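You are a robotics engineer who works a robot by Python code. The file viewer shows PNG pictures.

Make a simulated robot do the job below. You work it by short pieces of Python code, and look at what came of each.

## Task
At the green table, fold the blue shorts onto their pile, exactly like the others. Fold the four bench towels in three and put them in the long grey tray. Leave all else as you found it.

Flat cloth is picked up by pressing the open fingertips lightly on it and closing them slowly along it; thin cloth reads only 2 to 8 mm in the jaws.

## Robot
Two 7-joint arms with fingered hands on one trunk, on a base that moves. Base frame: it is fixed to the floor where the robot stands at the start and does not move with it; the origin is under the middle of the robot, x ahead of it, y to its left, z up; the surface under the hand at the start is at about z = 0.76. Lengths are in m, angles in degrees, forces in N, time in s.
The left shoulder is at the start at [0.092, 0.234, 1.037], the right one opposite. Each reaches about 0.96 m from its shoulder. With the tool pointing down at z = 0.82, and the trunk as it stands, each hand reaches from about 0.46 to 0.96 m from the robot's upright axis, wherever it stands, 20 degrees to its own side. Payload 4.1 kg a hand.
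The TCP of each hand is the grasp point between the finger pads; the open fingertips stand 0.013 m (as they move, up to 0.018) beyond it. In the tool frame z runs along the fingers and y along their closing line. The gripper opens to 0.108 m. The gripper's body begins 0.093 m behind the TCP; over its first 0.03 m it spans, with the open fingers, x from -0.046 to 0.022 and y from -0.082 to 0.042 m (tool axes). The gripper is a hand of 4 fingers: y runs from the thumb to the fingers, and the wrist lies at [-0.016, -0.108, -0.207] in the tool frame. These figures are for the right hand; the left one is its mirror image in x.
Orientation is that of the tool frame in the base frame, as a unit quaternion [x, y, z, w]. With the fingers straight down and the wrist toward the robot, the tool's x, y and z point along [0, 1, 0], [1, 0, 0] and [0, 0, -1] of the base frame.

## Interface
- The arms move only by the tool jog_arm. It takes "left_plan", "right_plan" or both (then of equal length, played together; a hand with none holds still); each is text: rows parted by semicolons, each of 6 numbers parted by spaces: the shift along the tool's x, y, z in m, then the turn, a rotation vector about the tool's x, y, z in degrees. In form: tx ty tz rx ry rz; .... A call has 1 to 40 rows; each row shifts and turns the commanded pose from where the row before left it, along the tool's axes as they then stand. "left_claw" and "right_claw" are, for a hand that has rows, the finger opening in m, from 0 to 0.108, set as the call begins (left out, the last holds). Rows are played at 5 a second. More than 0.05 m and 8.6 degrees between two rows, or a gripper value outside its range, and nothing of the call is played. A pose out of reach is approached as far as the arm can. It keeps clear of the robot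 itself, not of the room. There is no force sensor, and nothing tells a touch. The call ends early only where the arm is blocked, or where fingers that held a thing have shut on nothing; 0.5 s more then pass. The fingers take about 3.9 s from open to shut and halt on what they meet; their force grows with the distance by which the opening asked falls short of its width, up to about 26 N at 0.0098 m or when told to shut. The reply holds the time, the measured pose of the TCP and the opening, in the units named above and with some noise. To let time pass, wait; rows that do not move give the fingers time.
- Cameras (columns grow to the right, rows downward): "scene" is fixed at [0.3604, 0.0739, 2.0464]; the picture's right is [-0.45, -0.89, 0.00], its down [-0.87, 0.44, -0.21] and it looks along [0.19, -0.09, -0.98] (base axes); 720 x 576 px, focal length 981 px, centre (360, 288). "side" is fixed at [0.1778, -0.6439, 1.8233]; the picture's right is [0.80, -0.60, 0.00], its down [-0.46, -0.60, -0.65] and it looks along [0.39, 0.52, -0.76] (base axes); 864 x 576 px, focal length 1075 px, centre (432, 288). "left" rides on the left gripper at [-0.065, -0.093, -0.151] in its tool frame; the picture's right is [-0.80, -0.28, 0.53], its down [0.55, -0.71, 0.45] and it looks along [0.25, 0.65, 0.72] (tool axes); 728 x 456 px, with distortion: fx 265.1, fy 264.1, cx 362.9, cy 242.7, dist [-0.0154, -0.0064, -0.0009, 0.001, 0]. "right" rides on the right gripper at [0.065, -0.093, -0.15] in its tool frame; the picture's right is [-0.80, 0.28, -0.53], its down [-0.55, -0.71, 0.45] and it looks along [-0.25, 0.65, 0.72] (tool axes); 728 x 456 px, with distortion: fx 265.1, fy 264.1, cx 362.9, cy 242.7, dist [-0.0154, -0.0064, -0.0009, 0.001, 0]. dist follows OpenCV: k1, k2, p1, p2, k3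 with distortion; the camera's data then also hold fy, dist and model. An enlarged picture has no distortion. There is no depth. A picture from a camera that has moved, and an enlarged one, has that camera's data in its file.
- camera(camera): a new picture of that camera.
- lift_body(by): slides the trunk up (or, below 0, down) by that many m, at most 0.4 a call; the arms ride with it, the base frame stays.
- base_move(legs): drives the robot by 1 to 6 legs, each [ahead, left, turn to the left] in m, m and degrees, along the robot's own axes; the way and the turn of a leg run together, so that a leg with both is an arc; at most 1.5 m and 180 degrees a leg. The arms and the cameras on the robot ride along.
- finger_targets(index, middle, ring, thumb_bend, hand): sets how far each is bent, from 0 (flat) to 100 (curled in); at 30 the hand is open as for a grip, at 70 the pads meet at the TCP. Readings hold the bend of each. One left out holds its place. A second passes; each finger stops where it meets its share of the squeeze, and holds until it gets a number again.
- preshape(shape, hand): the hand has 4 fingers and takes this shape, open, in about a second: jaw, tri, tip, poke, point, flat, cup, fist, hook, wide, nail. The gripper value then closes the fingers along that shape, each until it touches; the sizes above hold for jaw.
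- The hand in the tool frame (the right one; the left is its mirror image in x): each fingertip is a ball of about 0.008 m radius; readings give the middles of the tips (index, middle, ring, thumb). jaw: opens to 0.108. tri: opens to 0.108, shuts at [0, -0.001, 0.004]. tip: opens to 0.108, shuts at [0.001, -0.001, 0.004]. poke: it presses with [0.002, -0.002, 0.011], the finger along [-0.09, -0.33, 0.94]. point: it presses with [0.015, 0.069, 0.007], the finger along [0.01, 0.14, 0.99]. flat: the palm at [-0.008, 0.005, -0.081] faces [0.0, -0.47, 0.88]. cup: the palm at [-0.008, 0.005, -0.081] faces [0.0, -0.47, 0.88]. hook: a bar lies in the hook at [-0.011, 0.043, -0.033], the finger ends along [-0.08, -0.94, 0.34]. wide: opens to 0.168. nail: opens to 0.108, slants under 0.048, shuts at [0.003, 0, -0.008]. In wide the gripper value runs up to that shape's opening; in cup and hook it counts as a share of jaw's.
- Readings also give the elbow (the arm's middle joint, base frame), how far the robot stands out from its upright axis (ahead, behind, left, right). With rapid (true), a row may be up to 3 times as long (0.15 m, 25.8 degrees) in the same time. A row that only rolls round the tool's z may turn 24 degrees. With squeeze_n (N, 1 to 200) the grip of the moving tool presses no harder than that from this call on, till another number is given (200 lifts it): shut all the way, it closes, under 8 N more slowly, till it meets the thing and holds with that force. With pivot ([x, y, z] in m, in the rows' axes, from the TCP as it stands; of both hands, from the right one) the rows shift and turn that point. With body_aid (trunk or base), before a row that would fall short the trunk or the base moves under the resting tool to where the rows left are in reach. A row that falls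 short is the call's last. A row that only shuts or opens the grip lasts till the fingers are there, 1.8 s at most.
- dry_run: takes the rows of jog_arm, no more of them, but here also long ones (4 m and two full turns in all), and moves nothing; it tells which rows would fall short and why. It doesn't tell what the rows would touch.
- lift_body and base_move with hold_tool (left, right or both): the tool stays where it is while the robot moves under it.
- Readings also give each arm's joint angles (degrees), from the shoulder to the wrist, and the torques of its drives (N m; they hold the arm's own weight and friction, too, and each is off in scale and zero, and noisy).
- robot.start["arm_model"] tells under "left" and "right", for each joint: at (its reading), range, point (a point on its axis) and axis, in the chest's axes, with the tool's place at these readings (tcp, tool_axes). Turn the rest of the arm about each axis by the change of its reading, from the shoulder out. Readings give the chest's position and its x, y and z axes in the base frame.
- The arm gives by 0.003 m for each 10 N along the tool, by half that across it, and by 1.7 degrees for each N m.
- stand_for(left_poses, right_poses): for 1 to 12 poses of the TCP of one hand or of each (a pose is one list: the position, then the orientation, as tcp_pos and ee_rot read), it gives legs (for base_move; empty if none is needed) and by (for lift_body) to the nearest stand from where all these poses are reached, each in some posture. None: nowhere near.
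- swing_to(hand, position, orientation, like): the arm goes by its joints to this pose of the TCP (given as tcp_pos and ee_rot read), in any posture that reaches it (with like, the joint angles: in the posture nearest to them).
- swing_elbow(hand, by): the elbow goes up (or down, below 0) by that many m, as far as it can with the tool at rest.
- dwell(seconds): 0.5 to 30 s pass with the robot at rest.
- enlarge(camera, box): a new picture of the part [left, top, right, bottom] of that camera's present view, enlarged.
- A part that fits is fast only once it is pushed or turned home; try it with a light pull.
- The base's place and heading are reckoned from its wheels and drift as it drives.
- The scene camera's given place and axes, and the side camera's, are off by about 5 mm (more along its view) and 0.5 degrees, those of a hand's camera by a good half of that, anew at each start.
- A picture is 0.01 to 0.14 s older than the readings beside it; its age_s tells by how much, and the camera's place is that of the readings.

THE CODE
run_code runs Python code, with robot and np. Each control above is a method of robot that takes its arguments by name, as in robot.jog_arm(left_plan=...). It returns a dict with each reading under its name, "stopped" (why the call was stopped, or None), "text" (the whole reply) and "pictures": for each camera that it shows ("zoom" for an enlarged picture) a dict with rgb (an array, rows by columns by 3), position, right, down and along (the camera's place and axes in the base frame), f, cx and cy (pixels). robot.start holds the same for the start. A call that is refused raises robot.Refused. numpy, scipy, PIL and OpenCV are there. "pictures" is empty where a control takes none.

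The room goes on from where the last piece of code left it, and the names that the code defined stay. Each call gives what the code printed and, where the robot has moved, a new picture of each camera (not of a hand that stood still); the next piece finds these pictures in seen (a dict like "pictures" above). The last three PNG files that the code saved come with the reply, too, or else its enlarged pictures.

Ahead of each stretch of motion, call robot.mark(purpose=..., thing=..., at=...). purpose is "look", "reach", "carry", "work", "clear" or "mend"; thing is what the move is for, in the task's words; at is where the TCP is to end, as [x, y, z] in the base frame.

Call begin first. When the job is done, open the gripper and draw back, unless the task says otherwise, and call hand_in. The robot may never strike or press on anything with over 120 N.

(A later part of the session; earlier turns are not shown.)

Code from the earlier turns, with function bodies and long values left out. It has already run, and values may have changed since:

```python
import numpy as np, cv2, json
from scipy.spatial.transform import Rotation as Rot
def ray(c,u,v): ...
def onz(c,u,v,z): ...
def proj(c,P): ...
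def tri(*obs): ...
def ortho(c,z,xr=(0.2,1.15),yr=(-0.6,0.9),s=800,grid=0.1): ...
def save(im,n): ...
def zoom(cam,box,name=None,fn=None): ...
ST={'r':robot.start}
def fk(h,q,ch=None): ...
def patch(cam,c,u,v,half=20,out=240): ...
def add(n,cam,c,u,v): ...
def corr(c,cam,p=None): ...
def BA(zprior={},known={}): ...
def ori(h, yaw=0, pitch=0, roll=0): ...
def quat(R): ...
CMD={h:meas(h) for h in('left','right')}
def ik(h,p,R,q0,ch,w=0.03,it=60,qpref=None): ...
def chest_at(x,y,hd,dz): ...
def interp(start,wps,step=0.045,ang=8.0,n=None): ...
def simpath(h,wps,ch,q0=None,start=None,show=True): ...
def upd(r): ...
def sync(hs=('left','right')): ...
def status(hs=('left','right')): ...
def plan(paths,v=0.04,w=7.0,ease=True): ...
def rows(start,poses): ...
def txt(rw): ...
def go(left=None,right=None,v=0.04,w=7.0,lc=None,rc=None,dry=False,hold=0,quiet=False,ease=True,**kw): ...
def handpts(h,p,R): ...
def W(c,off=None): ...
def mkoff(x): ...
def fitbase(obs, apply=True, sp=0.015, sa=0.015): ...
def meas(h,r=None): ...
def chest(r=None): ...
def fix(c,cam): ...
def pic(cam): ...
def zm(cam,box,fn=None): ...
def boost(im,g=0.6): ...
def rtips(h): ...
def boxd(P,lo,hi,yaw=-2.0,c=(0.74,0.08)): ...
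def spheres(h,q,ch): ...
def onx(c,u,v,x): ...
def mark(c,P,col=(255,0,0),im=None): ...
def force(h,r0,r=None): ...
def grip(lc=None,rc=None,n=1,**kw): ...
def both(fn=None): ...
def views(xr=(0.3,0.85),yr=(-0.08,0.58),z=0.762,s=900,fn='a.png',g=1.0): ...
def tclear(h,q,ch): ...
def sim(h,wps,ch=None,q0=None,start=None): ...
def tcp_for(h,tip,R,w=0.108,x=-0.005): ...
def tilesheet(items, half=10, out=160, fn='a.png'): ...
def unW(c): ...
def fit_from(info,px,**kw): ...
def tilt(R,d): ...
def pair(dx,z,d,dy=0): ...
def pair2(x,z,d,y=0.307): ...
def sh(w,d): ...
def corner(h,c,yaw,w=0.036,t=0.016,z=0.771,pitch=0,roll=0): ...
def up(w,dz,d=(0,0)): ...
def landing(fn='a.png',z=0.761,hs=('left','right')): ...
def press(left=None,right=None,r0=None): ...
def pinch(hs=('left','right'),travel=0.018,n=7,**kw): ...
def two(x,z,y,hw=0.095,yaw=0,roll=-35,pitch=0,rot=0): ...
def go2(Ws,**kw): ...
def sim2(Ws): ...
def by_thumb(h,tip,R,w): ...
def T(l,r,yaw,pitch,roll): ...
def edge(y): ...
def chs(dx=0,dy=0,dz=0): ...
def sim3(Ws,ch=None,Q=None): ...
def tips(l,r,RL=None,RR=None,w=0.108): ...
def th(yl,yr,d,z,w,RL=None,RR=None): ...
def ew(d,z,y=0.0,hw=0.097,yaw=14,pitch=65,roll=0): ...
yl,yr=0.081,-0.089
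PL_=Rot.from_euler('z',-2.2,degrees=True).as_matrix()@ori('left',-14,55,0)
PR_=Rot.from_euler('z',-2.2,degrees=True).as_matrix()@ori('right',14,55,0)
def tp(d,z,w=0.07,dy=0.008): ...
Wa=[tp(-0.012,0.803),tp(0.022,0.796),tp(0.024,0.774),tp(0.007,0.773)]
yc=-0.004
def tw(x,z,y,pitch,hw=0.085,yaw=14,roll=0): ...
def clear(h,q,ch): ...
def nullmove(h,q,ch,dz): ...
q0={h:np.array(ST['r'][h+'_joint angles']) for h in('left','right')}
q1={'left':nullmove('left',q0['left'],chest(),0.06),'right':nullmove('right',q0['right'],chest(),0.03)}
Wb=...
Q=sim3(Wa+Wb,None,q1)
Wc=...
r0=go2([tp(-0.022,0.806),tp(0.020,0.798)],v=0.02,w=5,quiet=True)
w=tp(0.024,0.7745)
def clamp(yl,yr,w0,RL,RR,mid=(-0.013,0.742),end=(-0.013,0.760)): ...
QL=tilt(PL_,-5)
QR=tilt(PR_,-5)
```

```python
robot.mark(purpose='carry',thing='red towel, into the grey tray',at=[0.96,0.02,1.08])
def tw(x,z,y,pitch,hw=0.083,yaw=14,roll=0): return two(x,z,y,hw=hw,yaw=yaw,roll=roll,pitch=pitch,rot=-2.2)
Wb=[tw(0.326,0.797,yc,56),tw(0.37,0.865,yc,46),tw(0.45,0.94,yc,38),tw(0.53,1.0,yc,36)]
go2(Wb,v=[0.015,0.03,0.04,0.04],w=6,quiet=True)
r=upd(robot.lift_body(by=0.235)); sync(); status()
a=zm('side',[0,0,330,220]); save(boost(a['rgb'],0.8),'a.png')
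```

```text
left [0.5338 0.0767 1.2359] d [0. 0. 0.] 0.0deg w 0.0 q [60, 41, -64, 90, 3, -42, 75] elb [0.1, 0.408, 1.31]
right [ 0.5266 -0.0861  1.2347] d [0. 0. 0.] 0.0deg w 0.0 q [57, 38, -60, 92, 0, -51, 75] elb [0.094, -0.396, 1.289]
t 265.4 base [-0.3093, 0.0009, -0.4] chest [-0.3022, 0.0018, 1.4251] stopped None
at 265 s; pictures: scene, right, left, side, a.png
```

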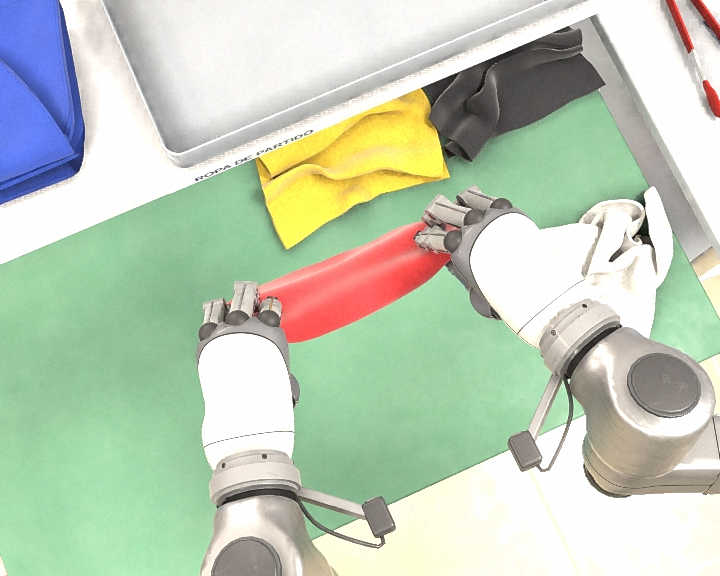

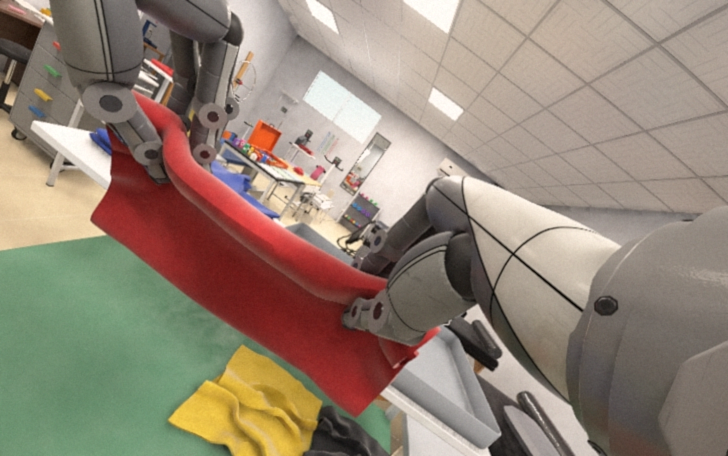

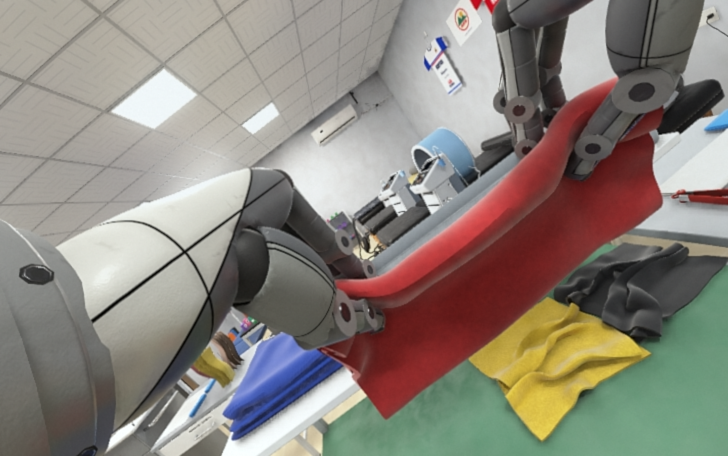

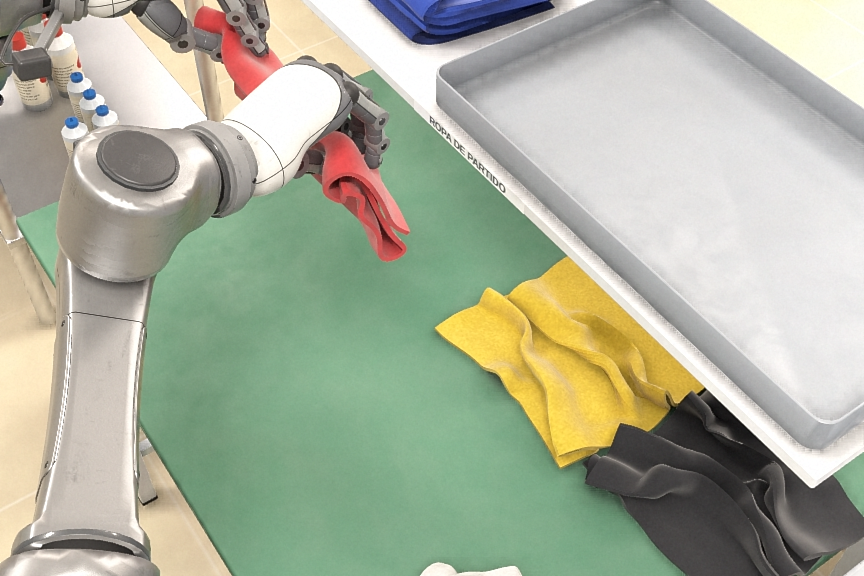

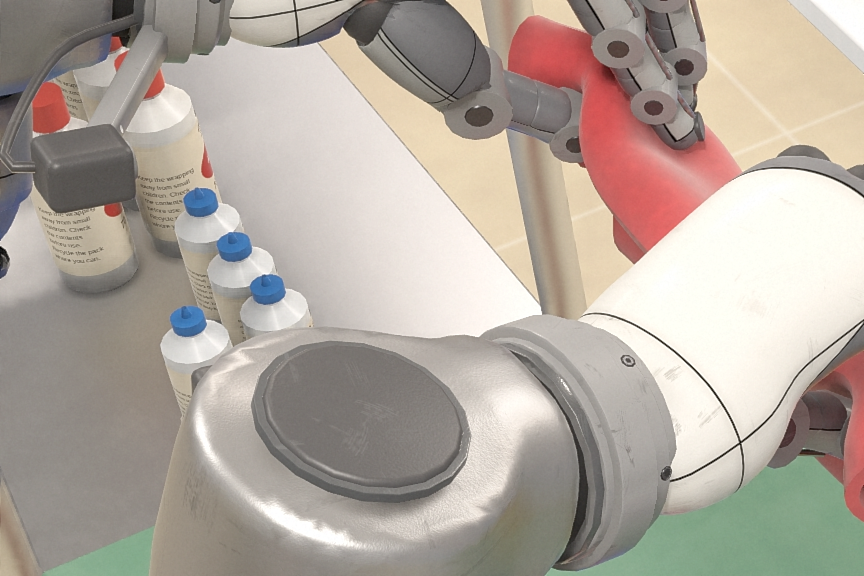

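```python
lk=pic('left');rk=pic('right');sd=pic('side');sc=pic('scene')
print('BL',tri((lk,386,419),(rk,90,219)),'BR',tri((lk,663,205),(rk,357,417),(sd,394,262)))
a=zm('side',[290,120,450,280]); 
o=ortho(sd,1.093,(0.68,1.14),(-0.52,0.15),1300,0.05); o2=ortho(sc,1.093,(0.68,1.14),(-0.52,0.15),1300,0.05)
save(np.hstack([o,o2]),'a.png'); save(boost(a['rgb'],0.8),'b.png')
```

```text
BL (array([0.5325, 0.1204, 1.1487]), [0.0007, 0.0007]) BR (array([ 0.5258, -0.1458,  1.1482]), [0.002, 0.0012, 0.0009])
at 265 s; pictures: a.png, b.png
```

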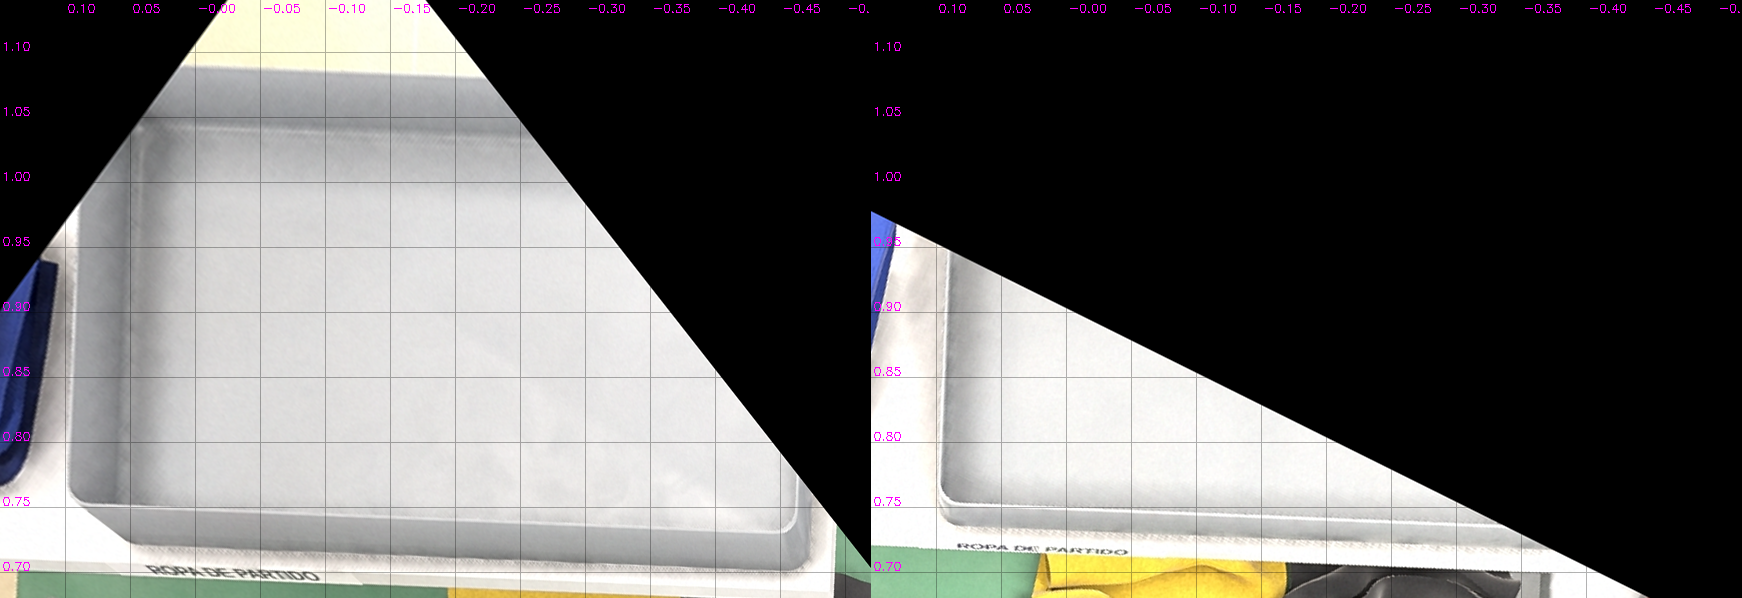

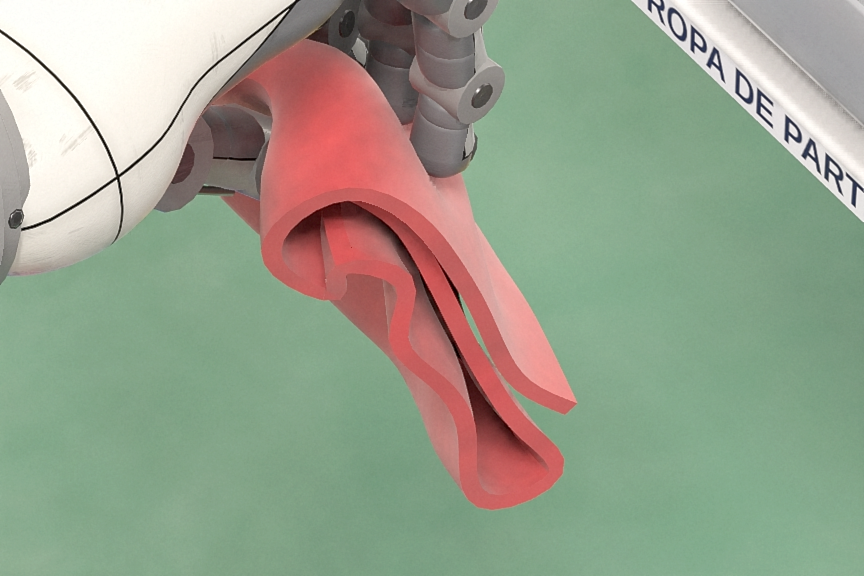

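```python
r=upd(robot.base_move(legs=[[0.415,-0.045,0]])); sync(); status(); print(r['text'][:150])
def trayline(n=12):
    Rz=Rot.from_euler('z',-2.2,degrees=True).as_matrix(); c=np.array([0.7405,-0.1845,1.093]); P=[]
    for t in np.linspace(0.04,0.96,n):
        P+= [[0,-0.277+0.554*t,0],[0.339,-0.277+0.554*t,0],[0.339*t,-0.277,0],[0.339*t,0.277,0]]
    return c+np.array(P)@Rz.T
def trayview(fn='a.png'):
    ims=[]
    for cam in('left','right'):
        c=pic(cam); P=trayline(25); P=P[((P-c['position'])@c['along'])>0.06]
        im=cv2.resize(boost(c['rgb'],0.75),None,fx=1.35,fy=1.35,interpolation=cv2.INTER_CUBIC)
        for p in P:
            u,v=proj(c,p)
            if 0<u<728 and 0<v<456: cv2.circle(im,(int(round((u+.5)*1.35-.5)),int(round((v+.5)*1.35-.5))),1,(0,255,0),-1)
        ims.append(im)
    save(np.hstack(ims),fn)
trayview()
sd=pic('side'); save(mark(sd,np.vstack([trayline(),rtips('left'),rtips('right')])),'b.png')
```

```text
left [0.954  0.0278 1.237 ] d [0. 0. 0.] 0.0deg w 0.0 q [60, 41, -64, 90, 3, -42, 75] elb [0.523, 0.356, 1.31]
right [ 0.9463 -0.1349  1.2356] d [0. 0. 0.] 0.0deg w 0.0 q [57, 38, -60, 92, 0, -51, 75] elb [0.51, -0.448, 1.289]
t 269.5 base [0.1107, -0.045, -0.9] chest [0.1172, -0.0472, 1.4252] stopped None
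clock: 269.5
left_tcp_pos: [0.9458, 0.0234, 1.237]
left_ee_rot: [0.768, 0.561, 0.18, 0.251]
left_grip_width: 0.0
left_shape: jaw
left_bend: [69.0, 70.
at 270 s; pictures: scene, right, left, side, a.png, b.png
```

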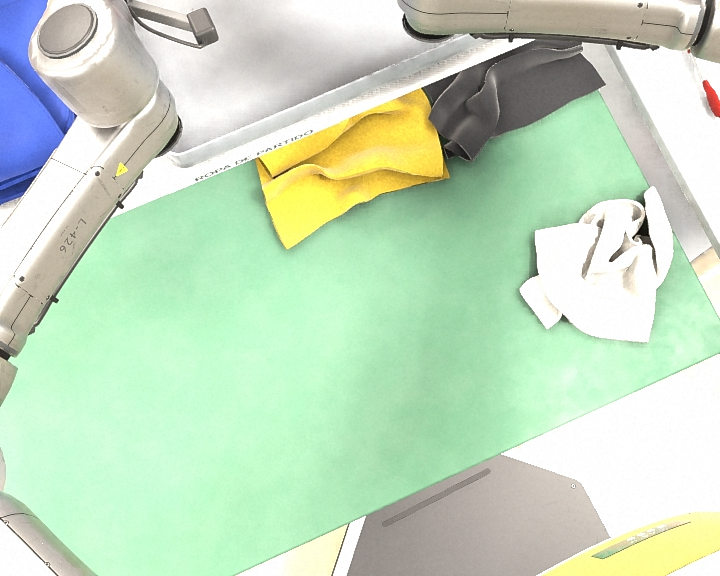

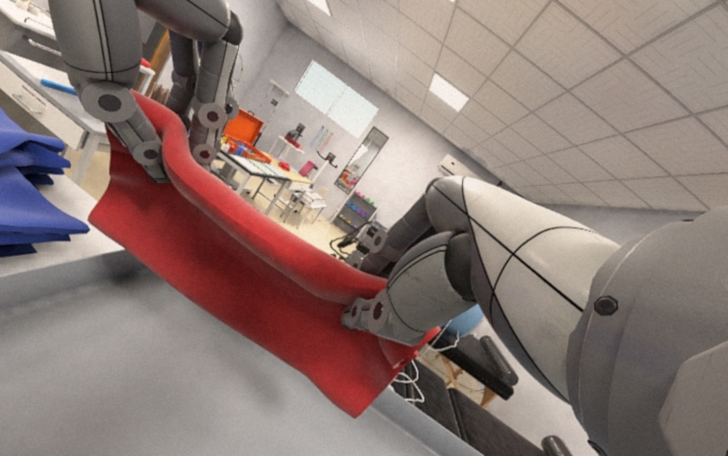

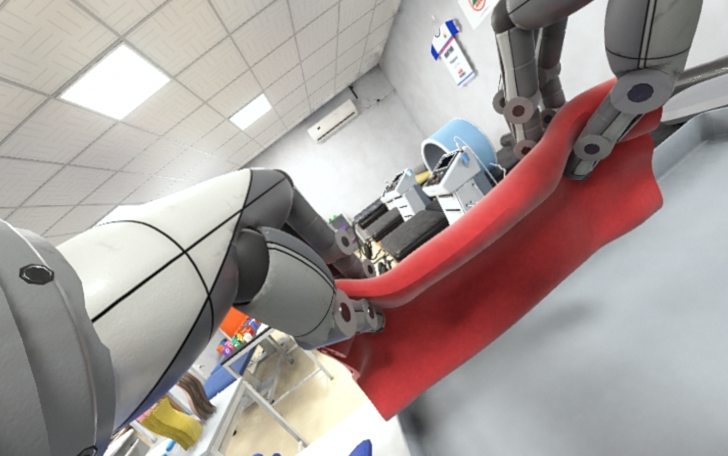

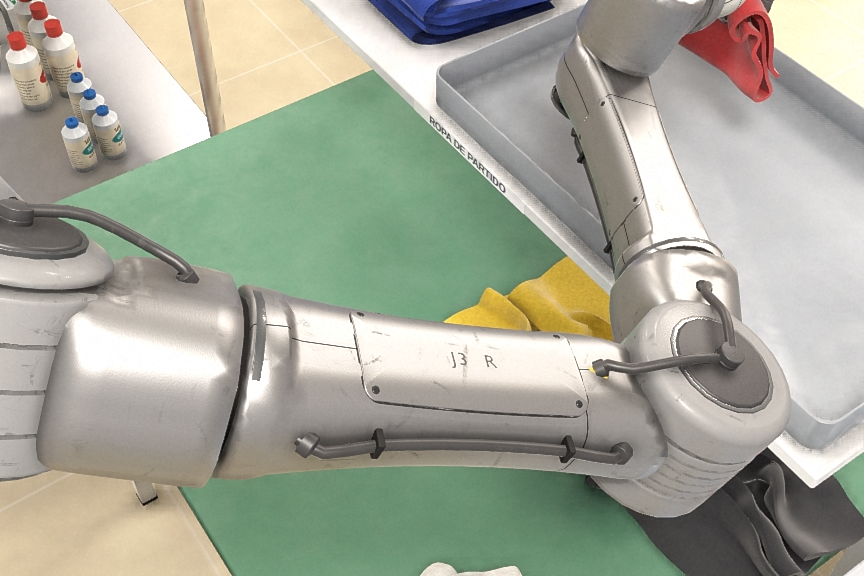

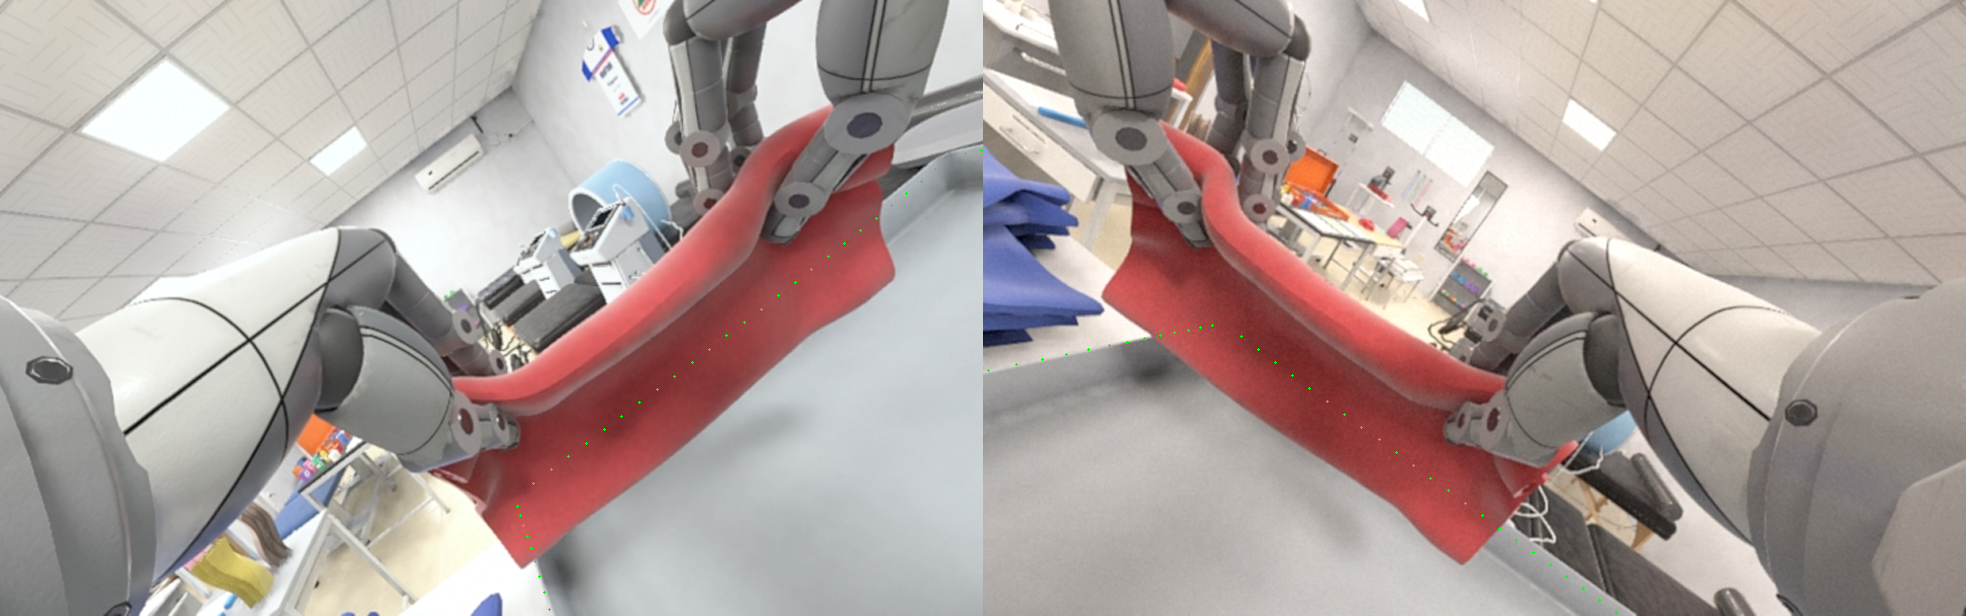

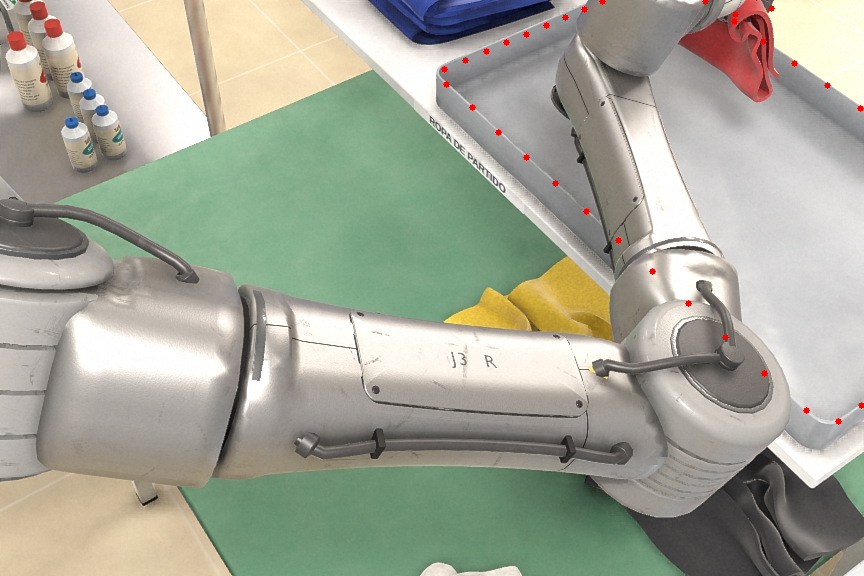

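```python
lk=pic('left');rk=pic('right');sd=pic('side')
print('BL',tri((lk,386,420),(rk,88,220)),'BR',tri((lk,663,205),(rk,356,417)),'BR side',onz(sd,762,101,1.148).round(4))
print('far rim',onz(rk,472,447,1.093).round(3),onz(rk,400,398,1.093).round(3),onz(lk,665,140,1.093).round(3),onz(lk,690,120,1.093).round(3))
print('left rim',onz(lk,404,440,1.093).round(3),onz(rk,10,274,1.093).round(3),onz(rk,100,254,1.093).round(3))
yh=-0.049
Wc=[tw(1.02,1.21,yh,38),tw(1.056,1.17,yh-0.001,40),tw(1.056,1.14,yh-0.001,40),tw(1.02,1.112,yh,38),tw(0.985,1.09,yh+0.001,35),tw(0.985,1.08,yh+0.001,34)]
Q2=sim3(Wc); go2(Wc,dry=True)
```

```text
BL (array([0.9536, 0.0721, 1.1483]), [0.0002, 0.0002]) BR (array([ 0.9405, -0.191 ,  1.1524]), [0.0012, 0.0012]) BR side [ 0.9412 -0.1882  1.148 ]
far rim [ 1.087 -0.422  1.093] [ 1.087 -0.292  1.093] [ 1.084 -0.421  1.093] [ 1.081 -0.47   1.093]
left rim [0.983 0.083 1.093] [0.924 0.085 1.093] [0.992 0.083 1.093]
l [1.023 0.034 1.21 ] e0.000 [ 61  32 -62  68  -1 -29  75] elb [0.55 0.3  1.29] wr [0.82 0.11 1.31] shelf (0.062, 2) table (0.414, 2)
l [1.059 0.033 1.17 ] e0.000 [ 59  23 -55  49 -13 -16  77] elb [0.55 0.25 1.26] wr [0.86 0.11 1.26] shelf (0.02, 2) table (0.366, 2)
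l [1.059 0.033 1.14 ] e0.000 [ 57  18 -48  43 -21 -11  77] elb [0.54 0.22 1.24] wr [0.86 0.11 1.23] shelf (0.001, 2) table (0.336, 2)
l [1.023 0.034 1.112] e0.000 [ 52  23 -53  54 -18 -18  78] elb [0.52 0.26 1.22] wr [0.82 0.11 1.21] shelf (-0.017, 2) table (0.316, 2)
l [0.988 0.035 1.09 ] e0.000 [ 49  27 -57  64 -14 -25  77] elb [0.51 0.29 1.22] wr [0.79 0.11 1.2 ] shelf (-0.031, 2) table (0.306, 2)
l [0.988 0.035 1.08 ] e0.000 [ 50  26 -58  62 -13 -24  77] elb [0.51 0.29 1.22] wr [0.8  0.11 1.19] shelf (-0.037, 2) table (0.3, 2)
r [ 1.017 -0.132  1.21 ] e0.000 [ 59  30 -59  70  -4 -36  76] elb [ 0.55 -0.4   1.28] wr [ 0.81 -0.19  1.31] shelf (0.085, 2) table (0.414, 2)
r [ 1.053 -0.133  1.17 ] e0.000 [ 58  22 -55  52 -16 -24  81] elb [ 0.55 -0.35  1.26] wr [ 0.84 -0.19  1.26] shelf (0.06, 9) table (0.364, 2)
r [ 1.053 -0.133  1.14 ] e0.000 [ 56  19 -51  46 -24 -19  84] elb [ 0.54 -0.33  1.24] wr [ 0.84 -0.19  1.23] shelf (0.031, 15) table (0.334, 2)
r [ 1.017 -0.132  1.112] e0.000 [ 52  22 -54  56 -21 -26  82] elb [ 0.52 -0.36  1.22] wr [ 0.81 -0.19  1.21] shelf (0.003, 10) table (0.314, 2)
r [ 0.982 -0.131  1.09 ] e0.000 [ 49  25 -57  65 -17 -32  80] elb [ 0.51 -0.39  1.21] wr [ 0.78 -0.19  1.2 ] shelf (-0.028, 2) table (0.305, 2)
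r [ 0.982 -0.131  1.08 ] e0.000 [ 49  25 -58  64 -16 -31  80] elb [ 0.51 -0.38  1.21] wr [ 0.78 -0.19  1.19] shelf (-0.032, 2) table (0.299, 2)
8 rows every row is in reach
left fingertips at the last pose, as now bent (base frame): [[0.982, 0.019, 1.078], [0.989, 0.035, 1.078], [0.984, 0.059, 1.08], [0.969, 0.034, 1.067]]
right fingertips at the last pose, as now bent (base frame): [[0.976, -0.124, 1.079], [0.98, -0.141, 1.079], [0.977, -0.163, 1.081], [0.959, -0.138, 1.067]]
at 270 s; pictures: scene, side
```

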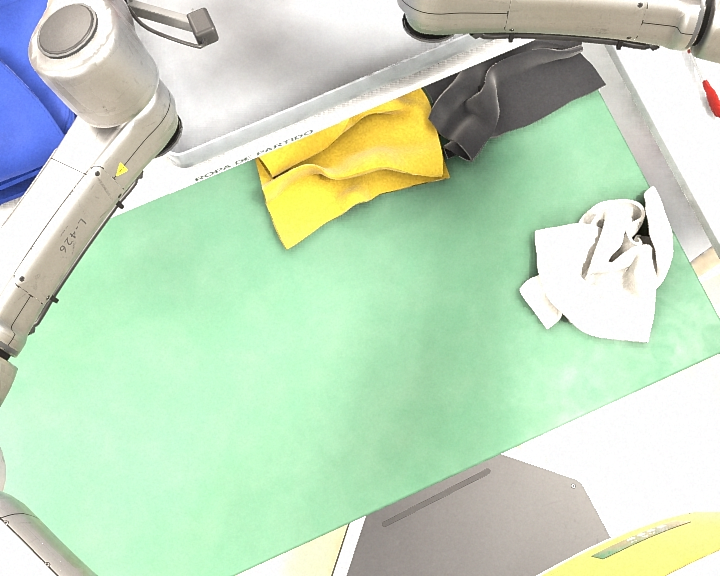

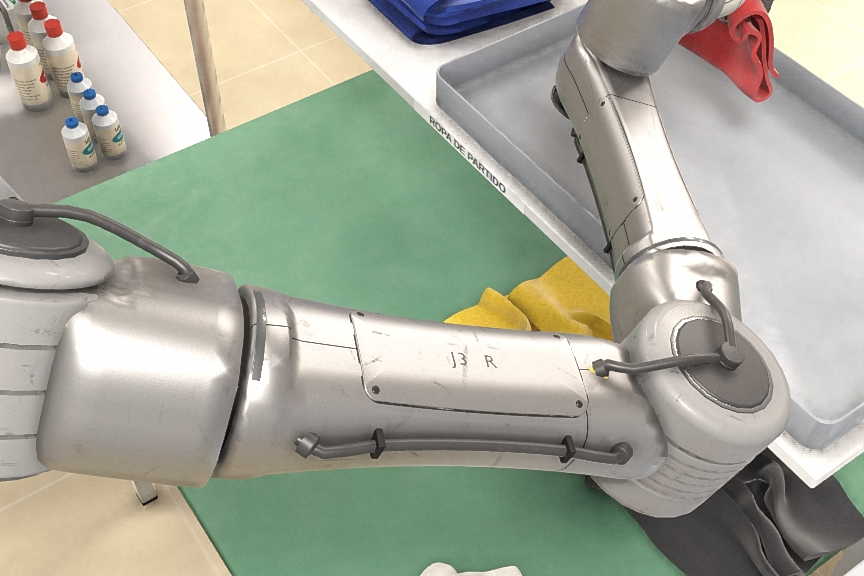

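```python
def tw(x,z,y,pitch,hw=0.082,yaw=14,roll=0,rot=-1.6): return two(x,z,y,hw=hw,yaw=yaw,roll=roll,pitch=pitch,rot=rot)
yh=-0.0525
for pe,yw in((18,10),(14,10),(18,4)):
    Wc=[tw(1.02,1.21,yh,32,yaw=13),tw(1.058,1.17,yh-0.001,30,yaw=12),tw(1.058,1.14,yh-0.001,27,yaw=12),tw(1.025,1.112,yh,pe+4,yaw=yw),tw(0.99,1.088,yh+0.001,pe,yaw=yw)]
    Q2=sim3(Wc)
```

```text
l [1.022 0.029 1.21 ] e0.000 [ 66  33 -67  69  11 -34  71] elb [0.56 0.3  1.32] wr [0.83 0.1  1.33] shelf (0.078, 16) table (0.441, 2)
l [1.06  0.028 1.17 ] e0.000 [ 68  25 -69  51  15 -25  69] elb [0.57 0.25 1.32] wr [0.87 0.09 1.3 ] shelf (0.047, 16) table (0.41, 2)
l [1.06  0.028 1.14 ] e0.000 [ 68  23 -72  47  20 -24  66] elb [0.57 0.23 1.31] wr [0.88 0.09 1.28] shelf (0.036, 16) table (0.393, 2)
l [1.027 0.029 1.112] e0.000 [ 66  26 -73  56  21 -32  67] elb [0.57 0.25 1.3 ] wr [0.86 0.08 1.26] shelf (0.02, 16) table (0.384, 2)
l [0.992 0.03  1.088] e0.000 [ 64  29 -74  64  22 -38  68] elb [0.56 0.28 1.3 ] wr [0.83 0.08 1.25] shelf (0.0, 15) table (0.375, 2)
r [ 1.018 -0.134  1.21 ] e0.000 [ 63  31 -63  71   8 -40  70] elb [ 0.56 -0.4   1.31] wr [ 0.82 -0.19  1.33] shelf (0.108, 15) table (0.441, 2)
r [ 1.056 -0.135  1.17 ] e0.000 [ 66  24 -65  53  11 -31  69] elb [ 0.57 -0.35  1.3 ] wr [ 0.86 -0.19  1.3 ] shelf (0.07, 15) table (0.41, 2)
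r [ 1.056 -0.135  1.14 ] e0.000 [ 66  22 -67  49  15 -29  66] elb [ 0.57 -0.34  1.3 ] wr [ 0.87 -0.19  1.28] shelf (0.043, 15) table (0.393, 2)
r [ 1.023 -0.134  1.112] e0.000 [ 63  24 -67  57  17 -38  67] elb [ 0.56 -0.35  1.29] wr [ 0.85 -0.18  1.26] shelf (0.02, 15) table (0.384, 2)
r [ 0.988 -0.133  1.088] e0.000 [ 61  27 -68  65  18 -43  67] elb [ 0.55 -0.38  1.28] wr [ 0.82 -0.17  1.25] shelf (0.0, 15) table (0.376, 2)
l [1.022 0.029 1.21 ] e0.000 [ 66  33 -67  69  11 -34  71] elb [0.56 0.3  1.32] wr [0.83 0.1  1.33] shelf (0.078, 16) table (0.441, 2)
l [1.06  0.028 1.17 ] e0.000 [ 68  25 -69  51  15 -25  69] elb [0.57 0.25 1.32] wr [0.87 0.09 1.3 ] shelf (0.047, 16) table (0.41, 2)
l [1.06  0.028 1.14 ] e0.000 [ 68  23 -72  47  20 -24  66] elb [0.57 0.23 1.31] wr [0.88 0.09 1.28] shelf (0.036, 16) table (0.393, 2)
l [1.027 0.029 1.112] e0.000 [ 69  26 -77  55  31 -33  63] elb [0.57 0.25 1.32] wr [0.87 0.08 1.28] shelf (0.024, 16) table (0.396, 2)
l [0.992 0.03  1.088] e0.000 [ 67  29 -77  63  31 -39  64] elb [0.57 0.27 1.32] wr [0.84 0.08 1.26] shelf (0.005, 15) table (0.392, 2)
r [ 1.018 -0.134  1.21 ] e0.000 [ 63  31 -63  71   8 -40  70] elb [ 0.56 -0.4   1.31] wr [ 0.82 -0.19  1.33] shelf (0.108, 15) table (0.441, 2)
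r [ 1.056 -0.135  1.17 ] e0.000 [ 66  24 -65  53  11 -31  69] elb [ 0.57 -0.35  1.3 ] wr [ 0.86 -0.19  1.3 ] shelf (0.07, 15) table (0.41, 2)
r [ 1.056 -0.135  1.14 ] e0.000 [ 66  22 -67  49  15 -29  66] elb [ 0.57 -0.34  1.3 ] wr [ 0.87 -0.19  1.28] shelf (0.043, 15) table (0.393, 2)
r [ 1.023 -0.134  1.112] e0.000 [ 66  24 -69  56  25 -39  63] elb [ 0.57 -0.35  1.3 ] wr [ 0.86 -0.17  1.28] shelf (0.024, 15) table (0.396, 2)
r [ 0.988 -0.133  1.088] e0.000 [ 64  27 -70  64  26 -45  63] elb [ 0.56 -0.37  1.29] wr [ 0.84 -0.17  1.26] shelf (0.003, 12) table (0.392, 2)
l [1.022 0.029 1.21 ] e0.000 [ 66  33 -67  69  11 -34  71] elb [0.56 0.3  1.32] wr [0.83 0.1  1.33] shelf (0.078, 16) table (0.441, 2)
l [1.06  0.028 1.17 ] e0.000 [ 68  25 -69  51  15 -25  69] elb [0.57 0.25 1.32] wr [0.87 0.09 1.3 ] shelf (0.047, 16) table (0.41, 2)
l [1.06  0.028 1.14 ] e0.000 [ 68  23 -72  47  20 -24  66] elb [0.57 0.23 1.31] wr [0.88 0.09 1.28] shelf (0.036, 16) table (0.393, 2)
l [1.027 0.029 1.112] e0.000 [ 65  24 -71  55  16 -39  72] elb [0.56 0.24 1.3 ] wr [0.85 0.06 1.26] shelf (0.02, 16) table (0.382, 2)
l [0.992 0.03  1.088] e0.000 [ 63  27 -71  64  18 -44  72] elb [0.56 0.26 1.29] wr [0.83 0.06 1.25] shelf (0.0, 15) table (0.374, 2)
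r [ 1.018 -0.134  1.21 ] e0.000 [ 63  31 -63  71   8 -40  70] elb [ 0.56 -0.4   1.31] wr [ 0.82 -0.19  1.33] shelf (0.108, 15) table (0.441, 2)
r [ 1.056 -0.135  1.17 ] e0.000 [ 66  24 -65  53  11 -31  69] elb [ 0.57 -0.35  1.3 ] wr [ 0.86 -0.19  1.3 ] shelf (0.07, 15) table (0.41, 2)
r [ 1.056 -0.135  1.14 ] e0.000 [ 66  22 -67  49  15 -29  66] elb [ 0.57 -0.34  1.3 ] wr [ 0.87 -0.19  1.28] shelf (0.043, 15) table (0.393, 2)
r [ 1.023 -0.134  1.112] e0.000 [ 63  22 -66  56  12 -44  71] elb [ 0.56 -0.34  1.28] wr [ 0.85 -0.16  1.26] shelf (0.02, 15) table (0.382, 2)
r [ 0.988 -0.133  1.088] e0.000 [ 60  25 -66  64  14 -49  71] elb [ 0.55 -0.36  1.27] wr [ 0.82 -0.16  1.25] shelf (0.0, 15) table (0.374, 2)
at 270 s; pictures: none, as the robot has not moved
```

```python
Wc=[tw(1.02,1.21,yh,32,yaw=13),tw(1.058,1.17,yh-0.001,30,yaw=12),tw(1.058,1.145,yh-0.001,27,yaw=12)]
go2(Wc,v=[0.03,0.025,0.012],w=5)
def gap(h):
    P,r=spheres(h,np.array(ST['r'][h+'_joint angles']),chest()); return (P[:11,2]-r[:11]).min().round(3)
print(gap('left'),gap('right'))
lk=pic('left');rk=pic('right'); save(boost(np.hstack([rk['rgb'][60:,:520],lk['rgb'][60:,208:]]),0.75),'a.png')
```

```text
left [1.0617 0.0274 1.1449] d [ 1.5 -1.1 -0.1] 0.2deg w 0.0 q [68, 24, -72, 49, 19, -25, 66] elb [0.563, 0.238, 1.316]
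right [ 1.0567 -0.1344  1.1452] d [0.9 1.1 0.2] 0.6deg w 0.0 q [66, 23, -66, 51, 14, -31, 66] elb [0.551, -0.343, 1.301]
t 271.6 base [0.1106, -0.045, -0.9] chest [0.1183, -0.0474, 1.4251] stopped None
1.158 1.159
at 272 s; pictures: scene, right, left, side, a.png
```

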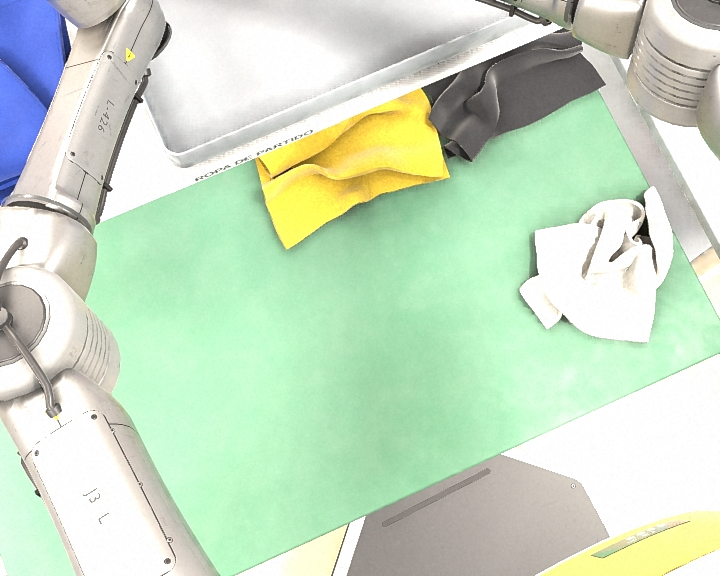

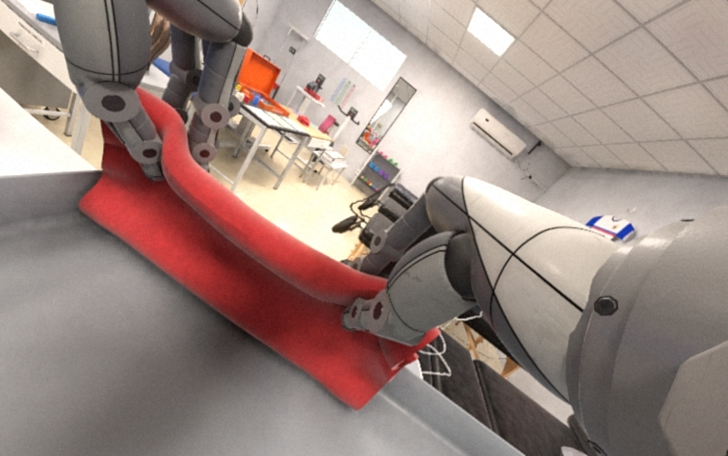

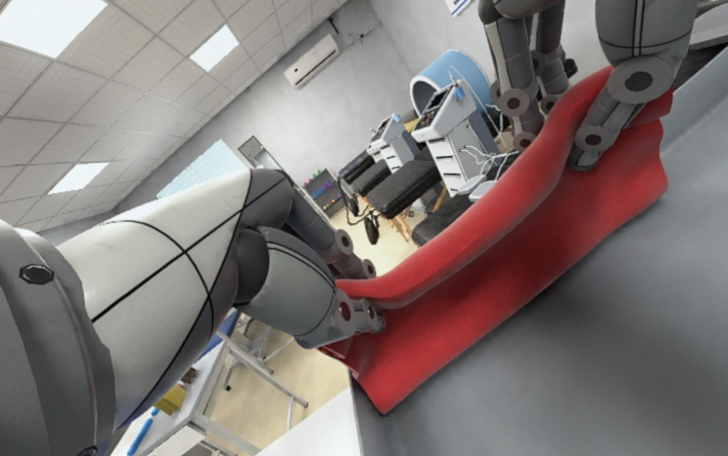

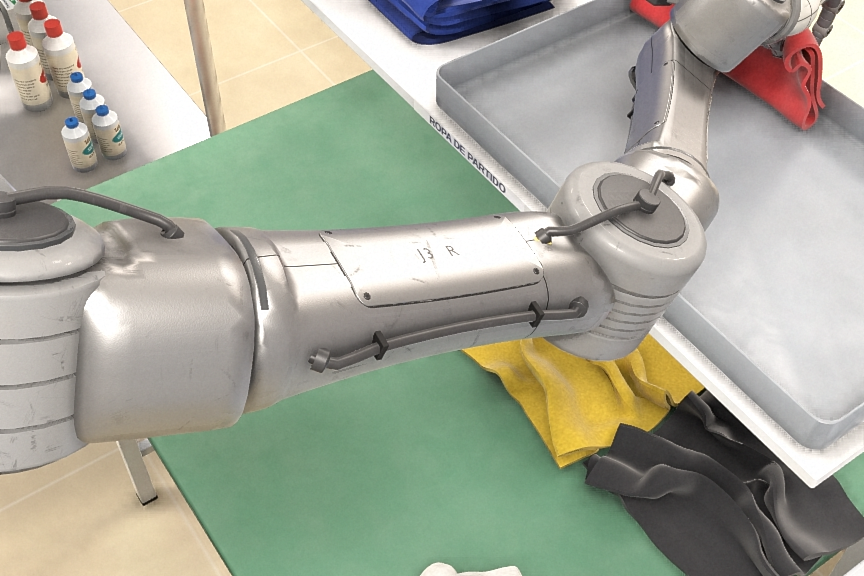

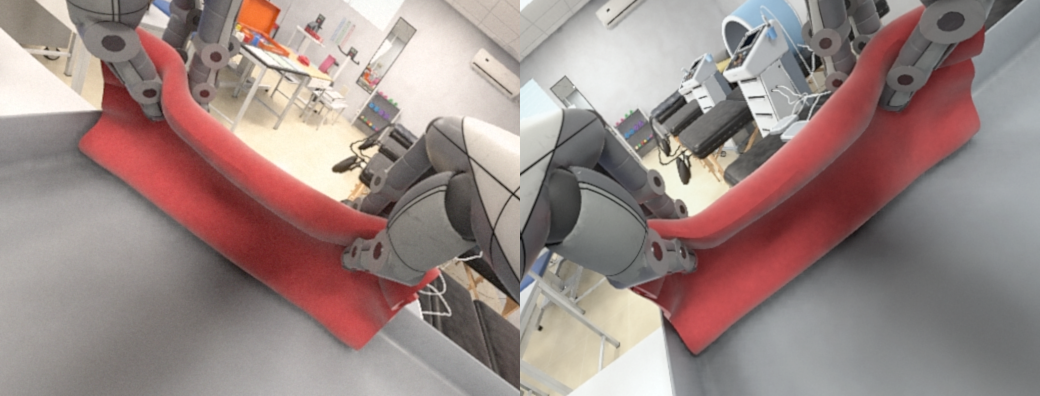

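```python
print('BL',tri((lk,384,415),(rk,78,206)),'BR',tri((lk,668,188),(rk,357,408)))
Wd=[tw(1.04,1.131,yh-0.0005,26,yaw=11),tw(1.012,1.108,yh,23,yaw=10),tw(0.992,1.089,yh+0.001,20,yaw=10)]
sim3(Wd)
go2(Wd,v=0.014,w=4); print(gap('left'),gap('right'))
lk=pic('left');rk=pic('right'); save(boost(np.hstack([rk['rgb'][60:,:520],lk['rgb'][60:,208:]]),0.75),'a.png')
a=zm('side',[680,0,864,150]); save(boost(a['rgb'],0.8),'b.png')
```

```text
BL (array([1.0441, 0.0721, 1.0677]), [0.0011, 0.0011]) BR (array([ 1.0431, -0.1905,  1.0672]), [0.0012, 0.0012])
l [1.042 0.029 1.131] e0.000 [ 66  25 -71  54  16 -29  68] elb [0.57 0.25 1.3 ] wr [0.86 0.09 1.27] shelf (0.035, 16) table (0.387, 2)
l [1.014 0.029 1.108] e0.000 [ 63  27 -71  61  16 -34  70] elb [0.56 0.27 1.29] wr [0.84 0.08 1.26] shelf (0.015, 16) table (0.375, 2)
l [0.994 0.03  1.089] e0.000 [ 62  29 -72  64  18 -37  69] elb [0.55 0.28 1.29] wr [0.83 0.08 1.25] shelf (0.0, 15) table (0.368, 2)
r [ 1.038 -0.135  1.131] e0.000 [ 63  24 -65  55  12 -34  68] elb [ 0.56 -0.35  1.29] wr [ 0.85 -0.18  1.27] shelf (0.035, 16) table (0.387, 2)
r [ 1.01  -0.134  1.108] e0.000 [ 61  26 -66  62  12 -40  69] elb [ 0.55 -0.37  1.28] wr [ 0.83 -0.18  1.26] shelf (0.015, 15) table (0.376, 2)
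r [ 0.99  -0.133  1.089] e0.000 [ 60  27 -66  65  14 -43  68] elb [ 0.55 -0.38  1.27] wr [ 0.82 -0.17  1.25] shelf (0.0, 15) table (0.368, 2)
left [0.9954 0.03   1.0892] d [ 1.1 -0.5  0.2] 0.5deg w 0.0 q [62, 29, -71, 65, 17, -38, 69] elb [0.543, 0.279, 1.286]
right [ 0.99   -0.1315  1.0896] d [0.3 2.  0.6] 0.4deg w 0.0 q [60, 27, -66, 66, 14, -43, 69] elb [0.53, -0.377, 1.272]
t 274.0 base [0.1106, -0.045, -0.9] chest [0.1174, -0.0472, 1.4252] stopped None
1.127 1.128
at 274 s; pictures: scene, right, left, side, a.png, b.png
```

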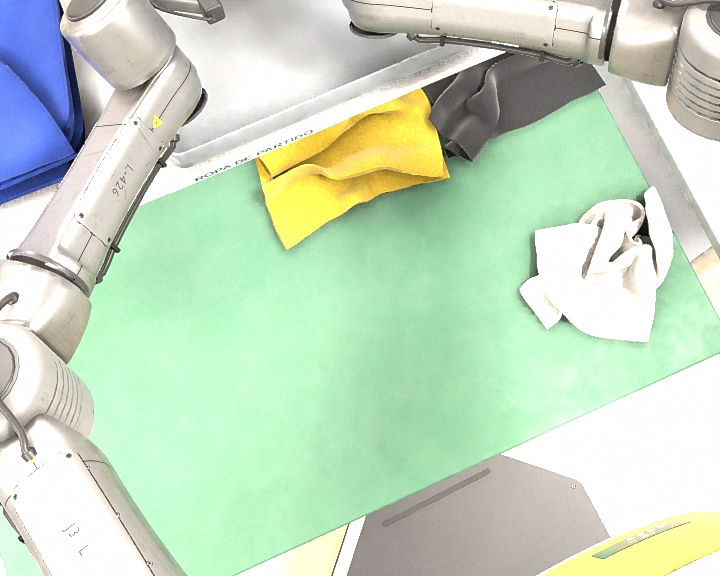

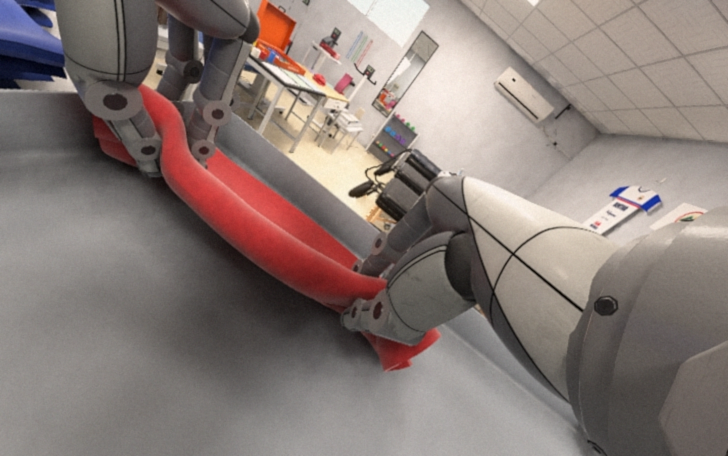

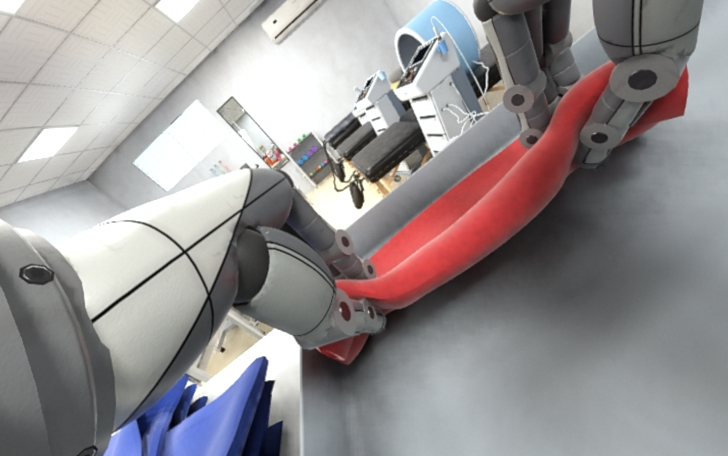

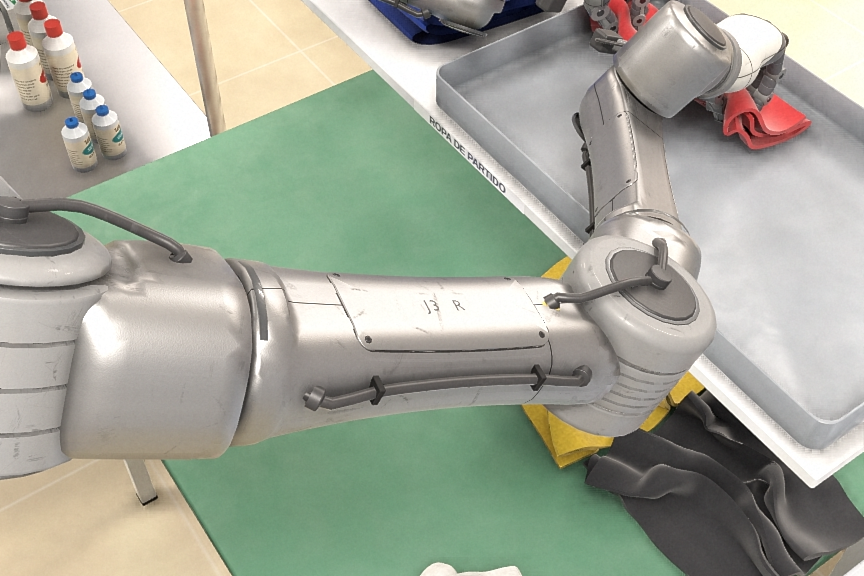

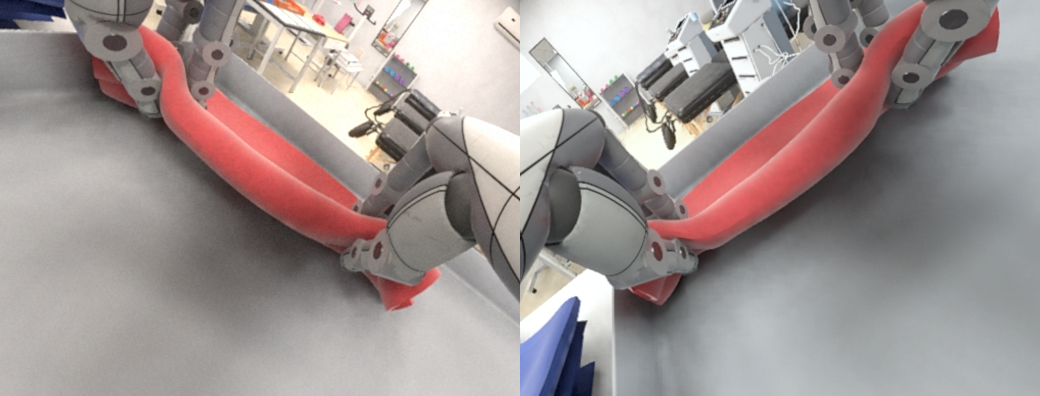

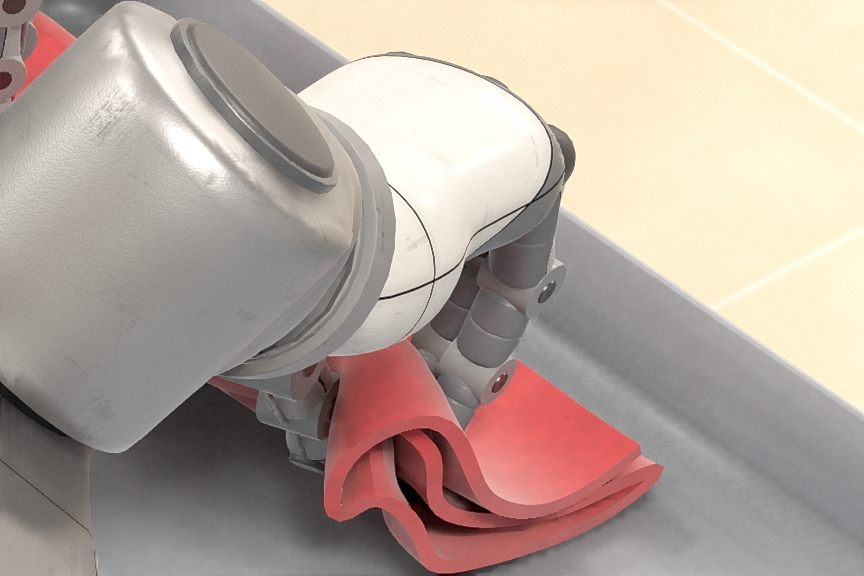

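```python
sd=pic('side'); print('B right',onz(sd,820,99,1.07).round(3),onz(sd,811,124,1.065).round(3))
robot.mark(purpose='clear',thing='red towel',at=[0.92,0.03,1.14])
go2([tw(0.985,1.091,yh+0.001,21,yaw=10),tw(0.975,1.095,yh+0.001,22,yaw=10)],lc=0.045,rc=0.045,v=0.004,w=2,quiet=True)
a=zm('side',[680,0,864,170]); A=boost(a['rgb'],0.8)
go2([tw(0.955,1.097,yh+0.002,23,yaw=10),tw(0.935,1.108,yh+0.003,23,yaw=10),tw(0.91,1.15,yh+0.004,23,yaw=10)],v=[0.01,0.012,0.025],w=4); print(gap('left'),gap('right'))
a=zm('side',[680,0,864,170]); save(np.hstack([A,boost(a['rgb'],0.8)]),'b.png')
```

```text
B right [ 1.083 -0.171  1.07 ] [ 1.048 -0.19   1.065]
left [0.9123 0.0339 1.1496] d [ 0.   0.4 -0.4] 0.3deg w 0.0462 q [58, 40, -68, 93, 11, -54, 74] elb [0.518, 0.353, 1.294]
right [ 0.9072 -0.1308  1.15  ] d [-0.5 -0.3  0. ] 0.2deg w 0.0462 q [55, 36, -64, 94, 9, -59, 73] elb [0.505, -0.441, 1.271]
t 277.9 base [0.1106, -0.045, -0.9] chest [0.1165, -0.0472, 1.4254] stopped None
1.175 1.176
at 278 s; pictures: scene, right, left, side, b.png
```

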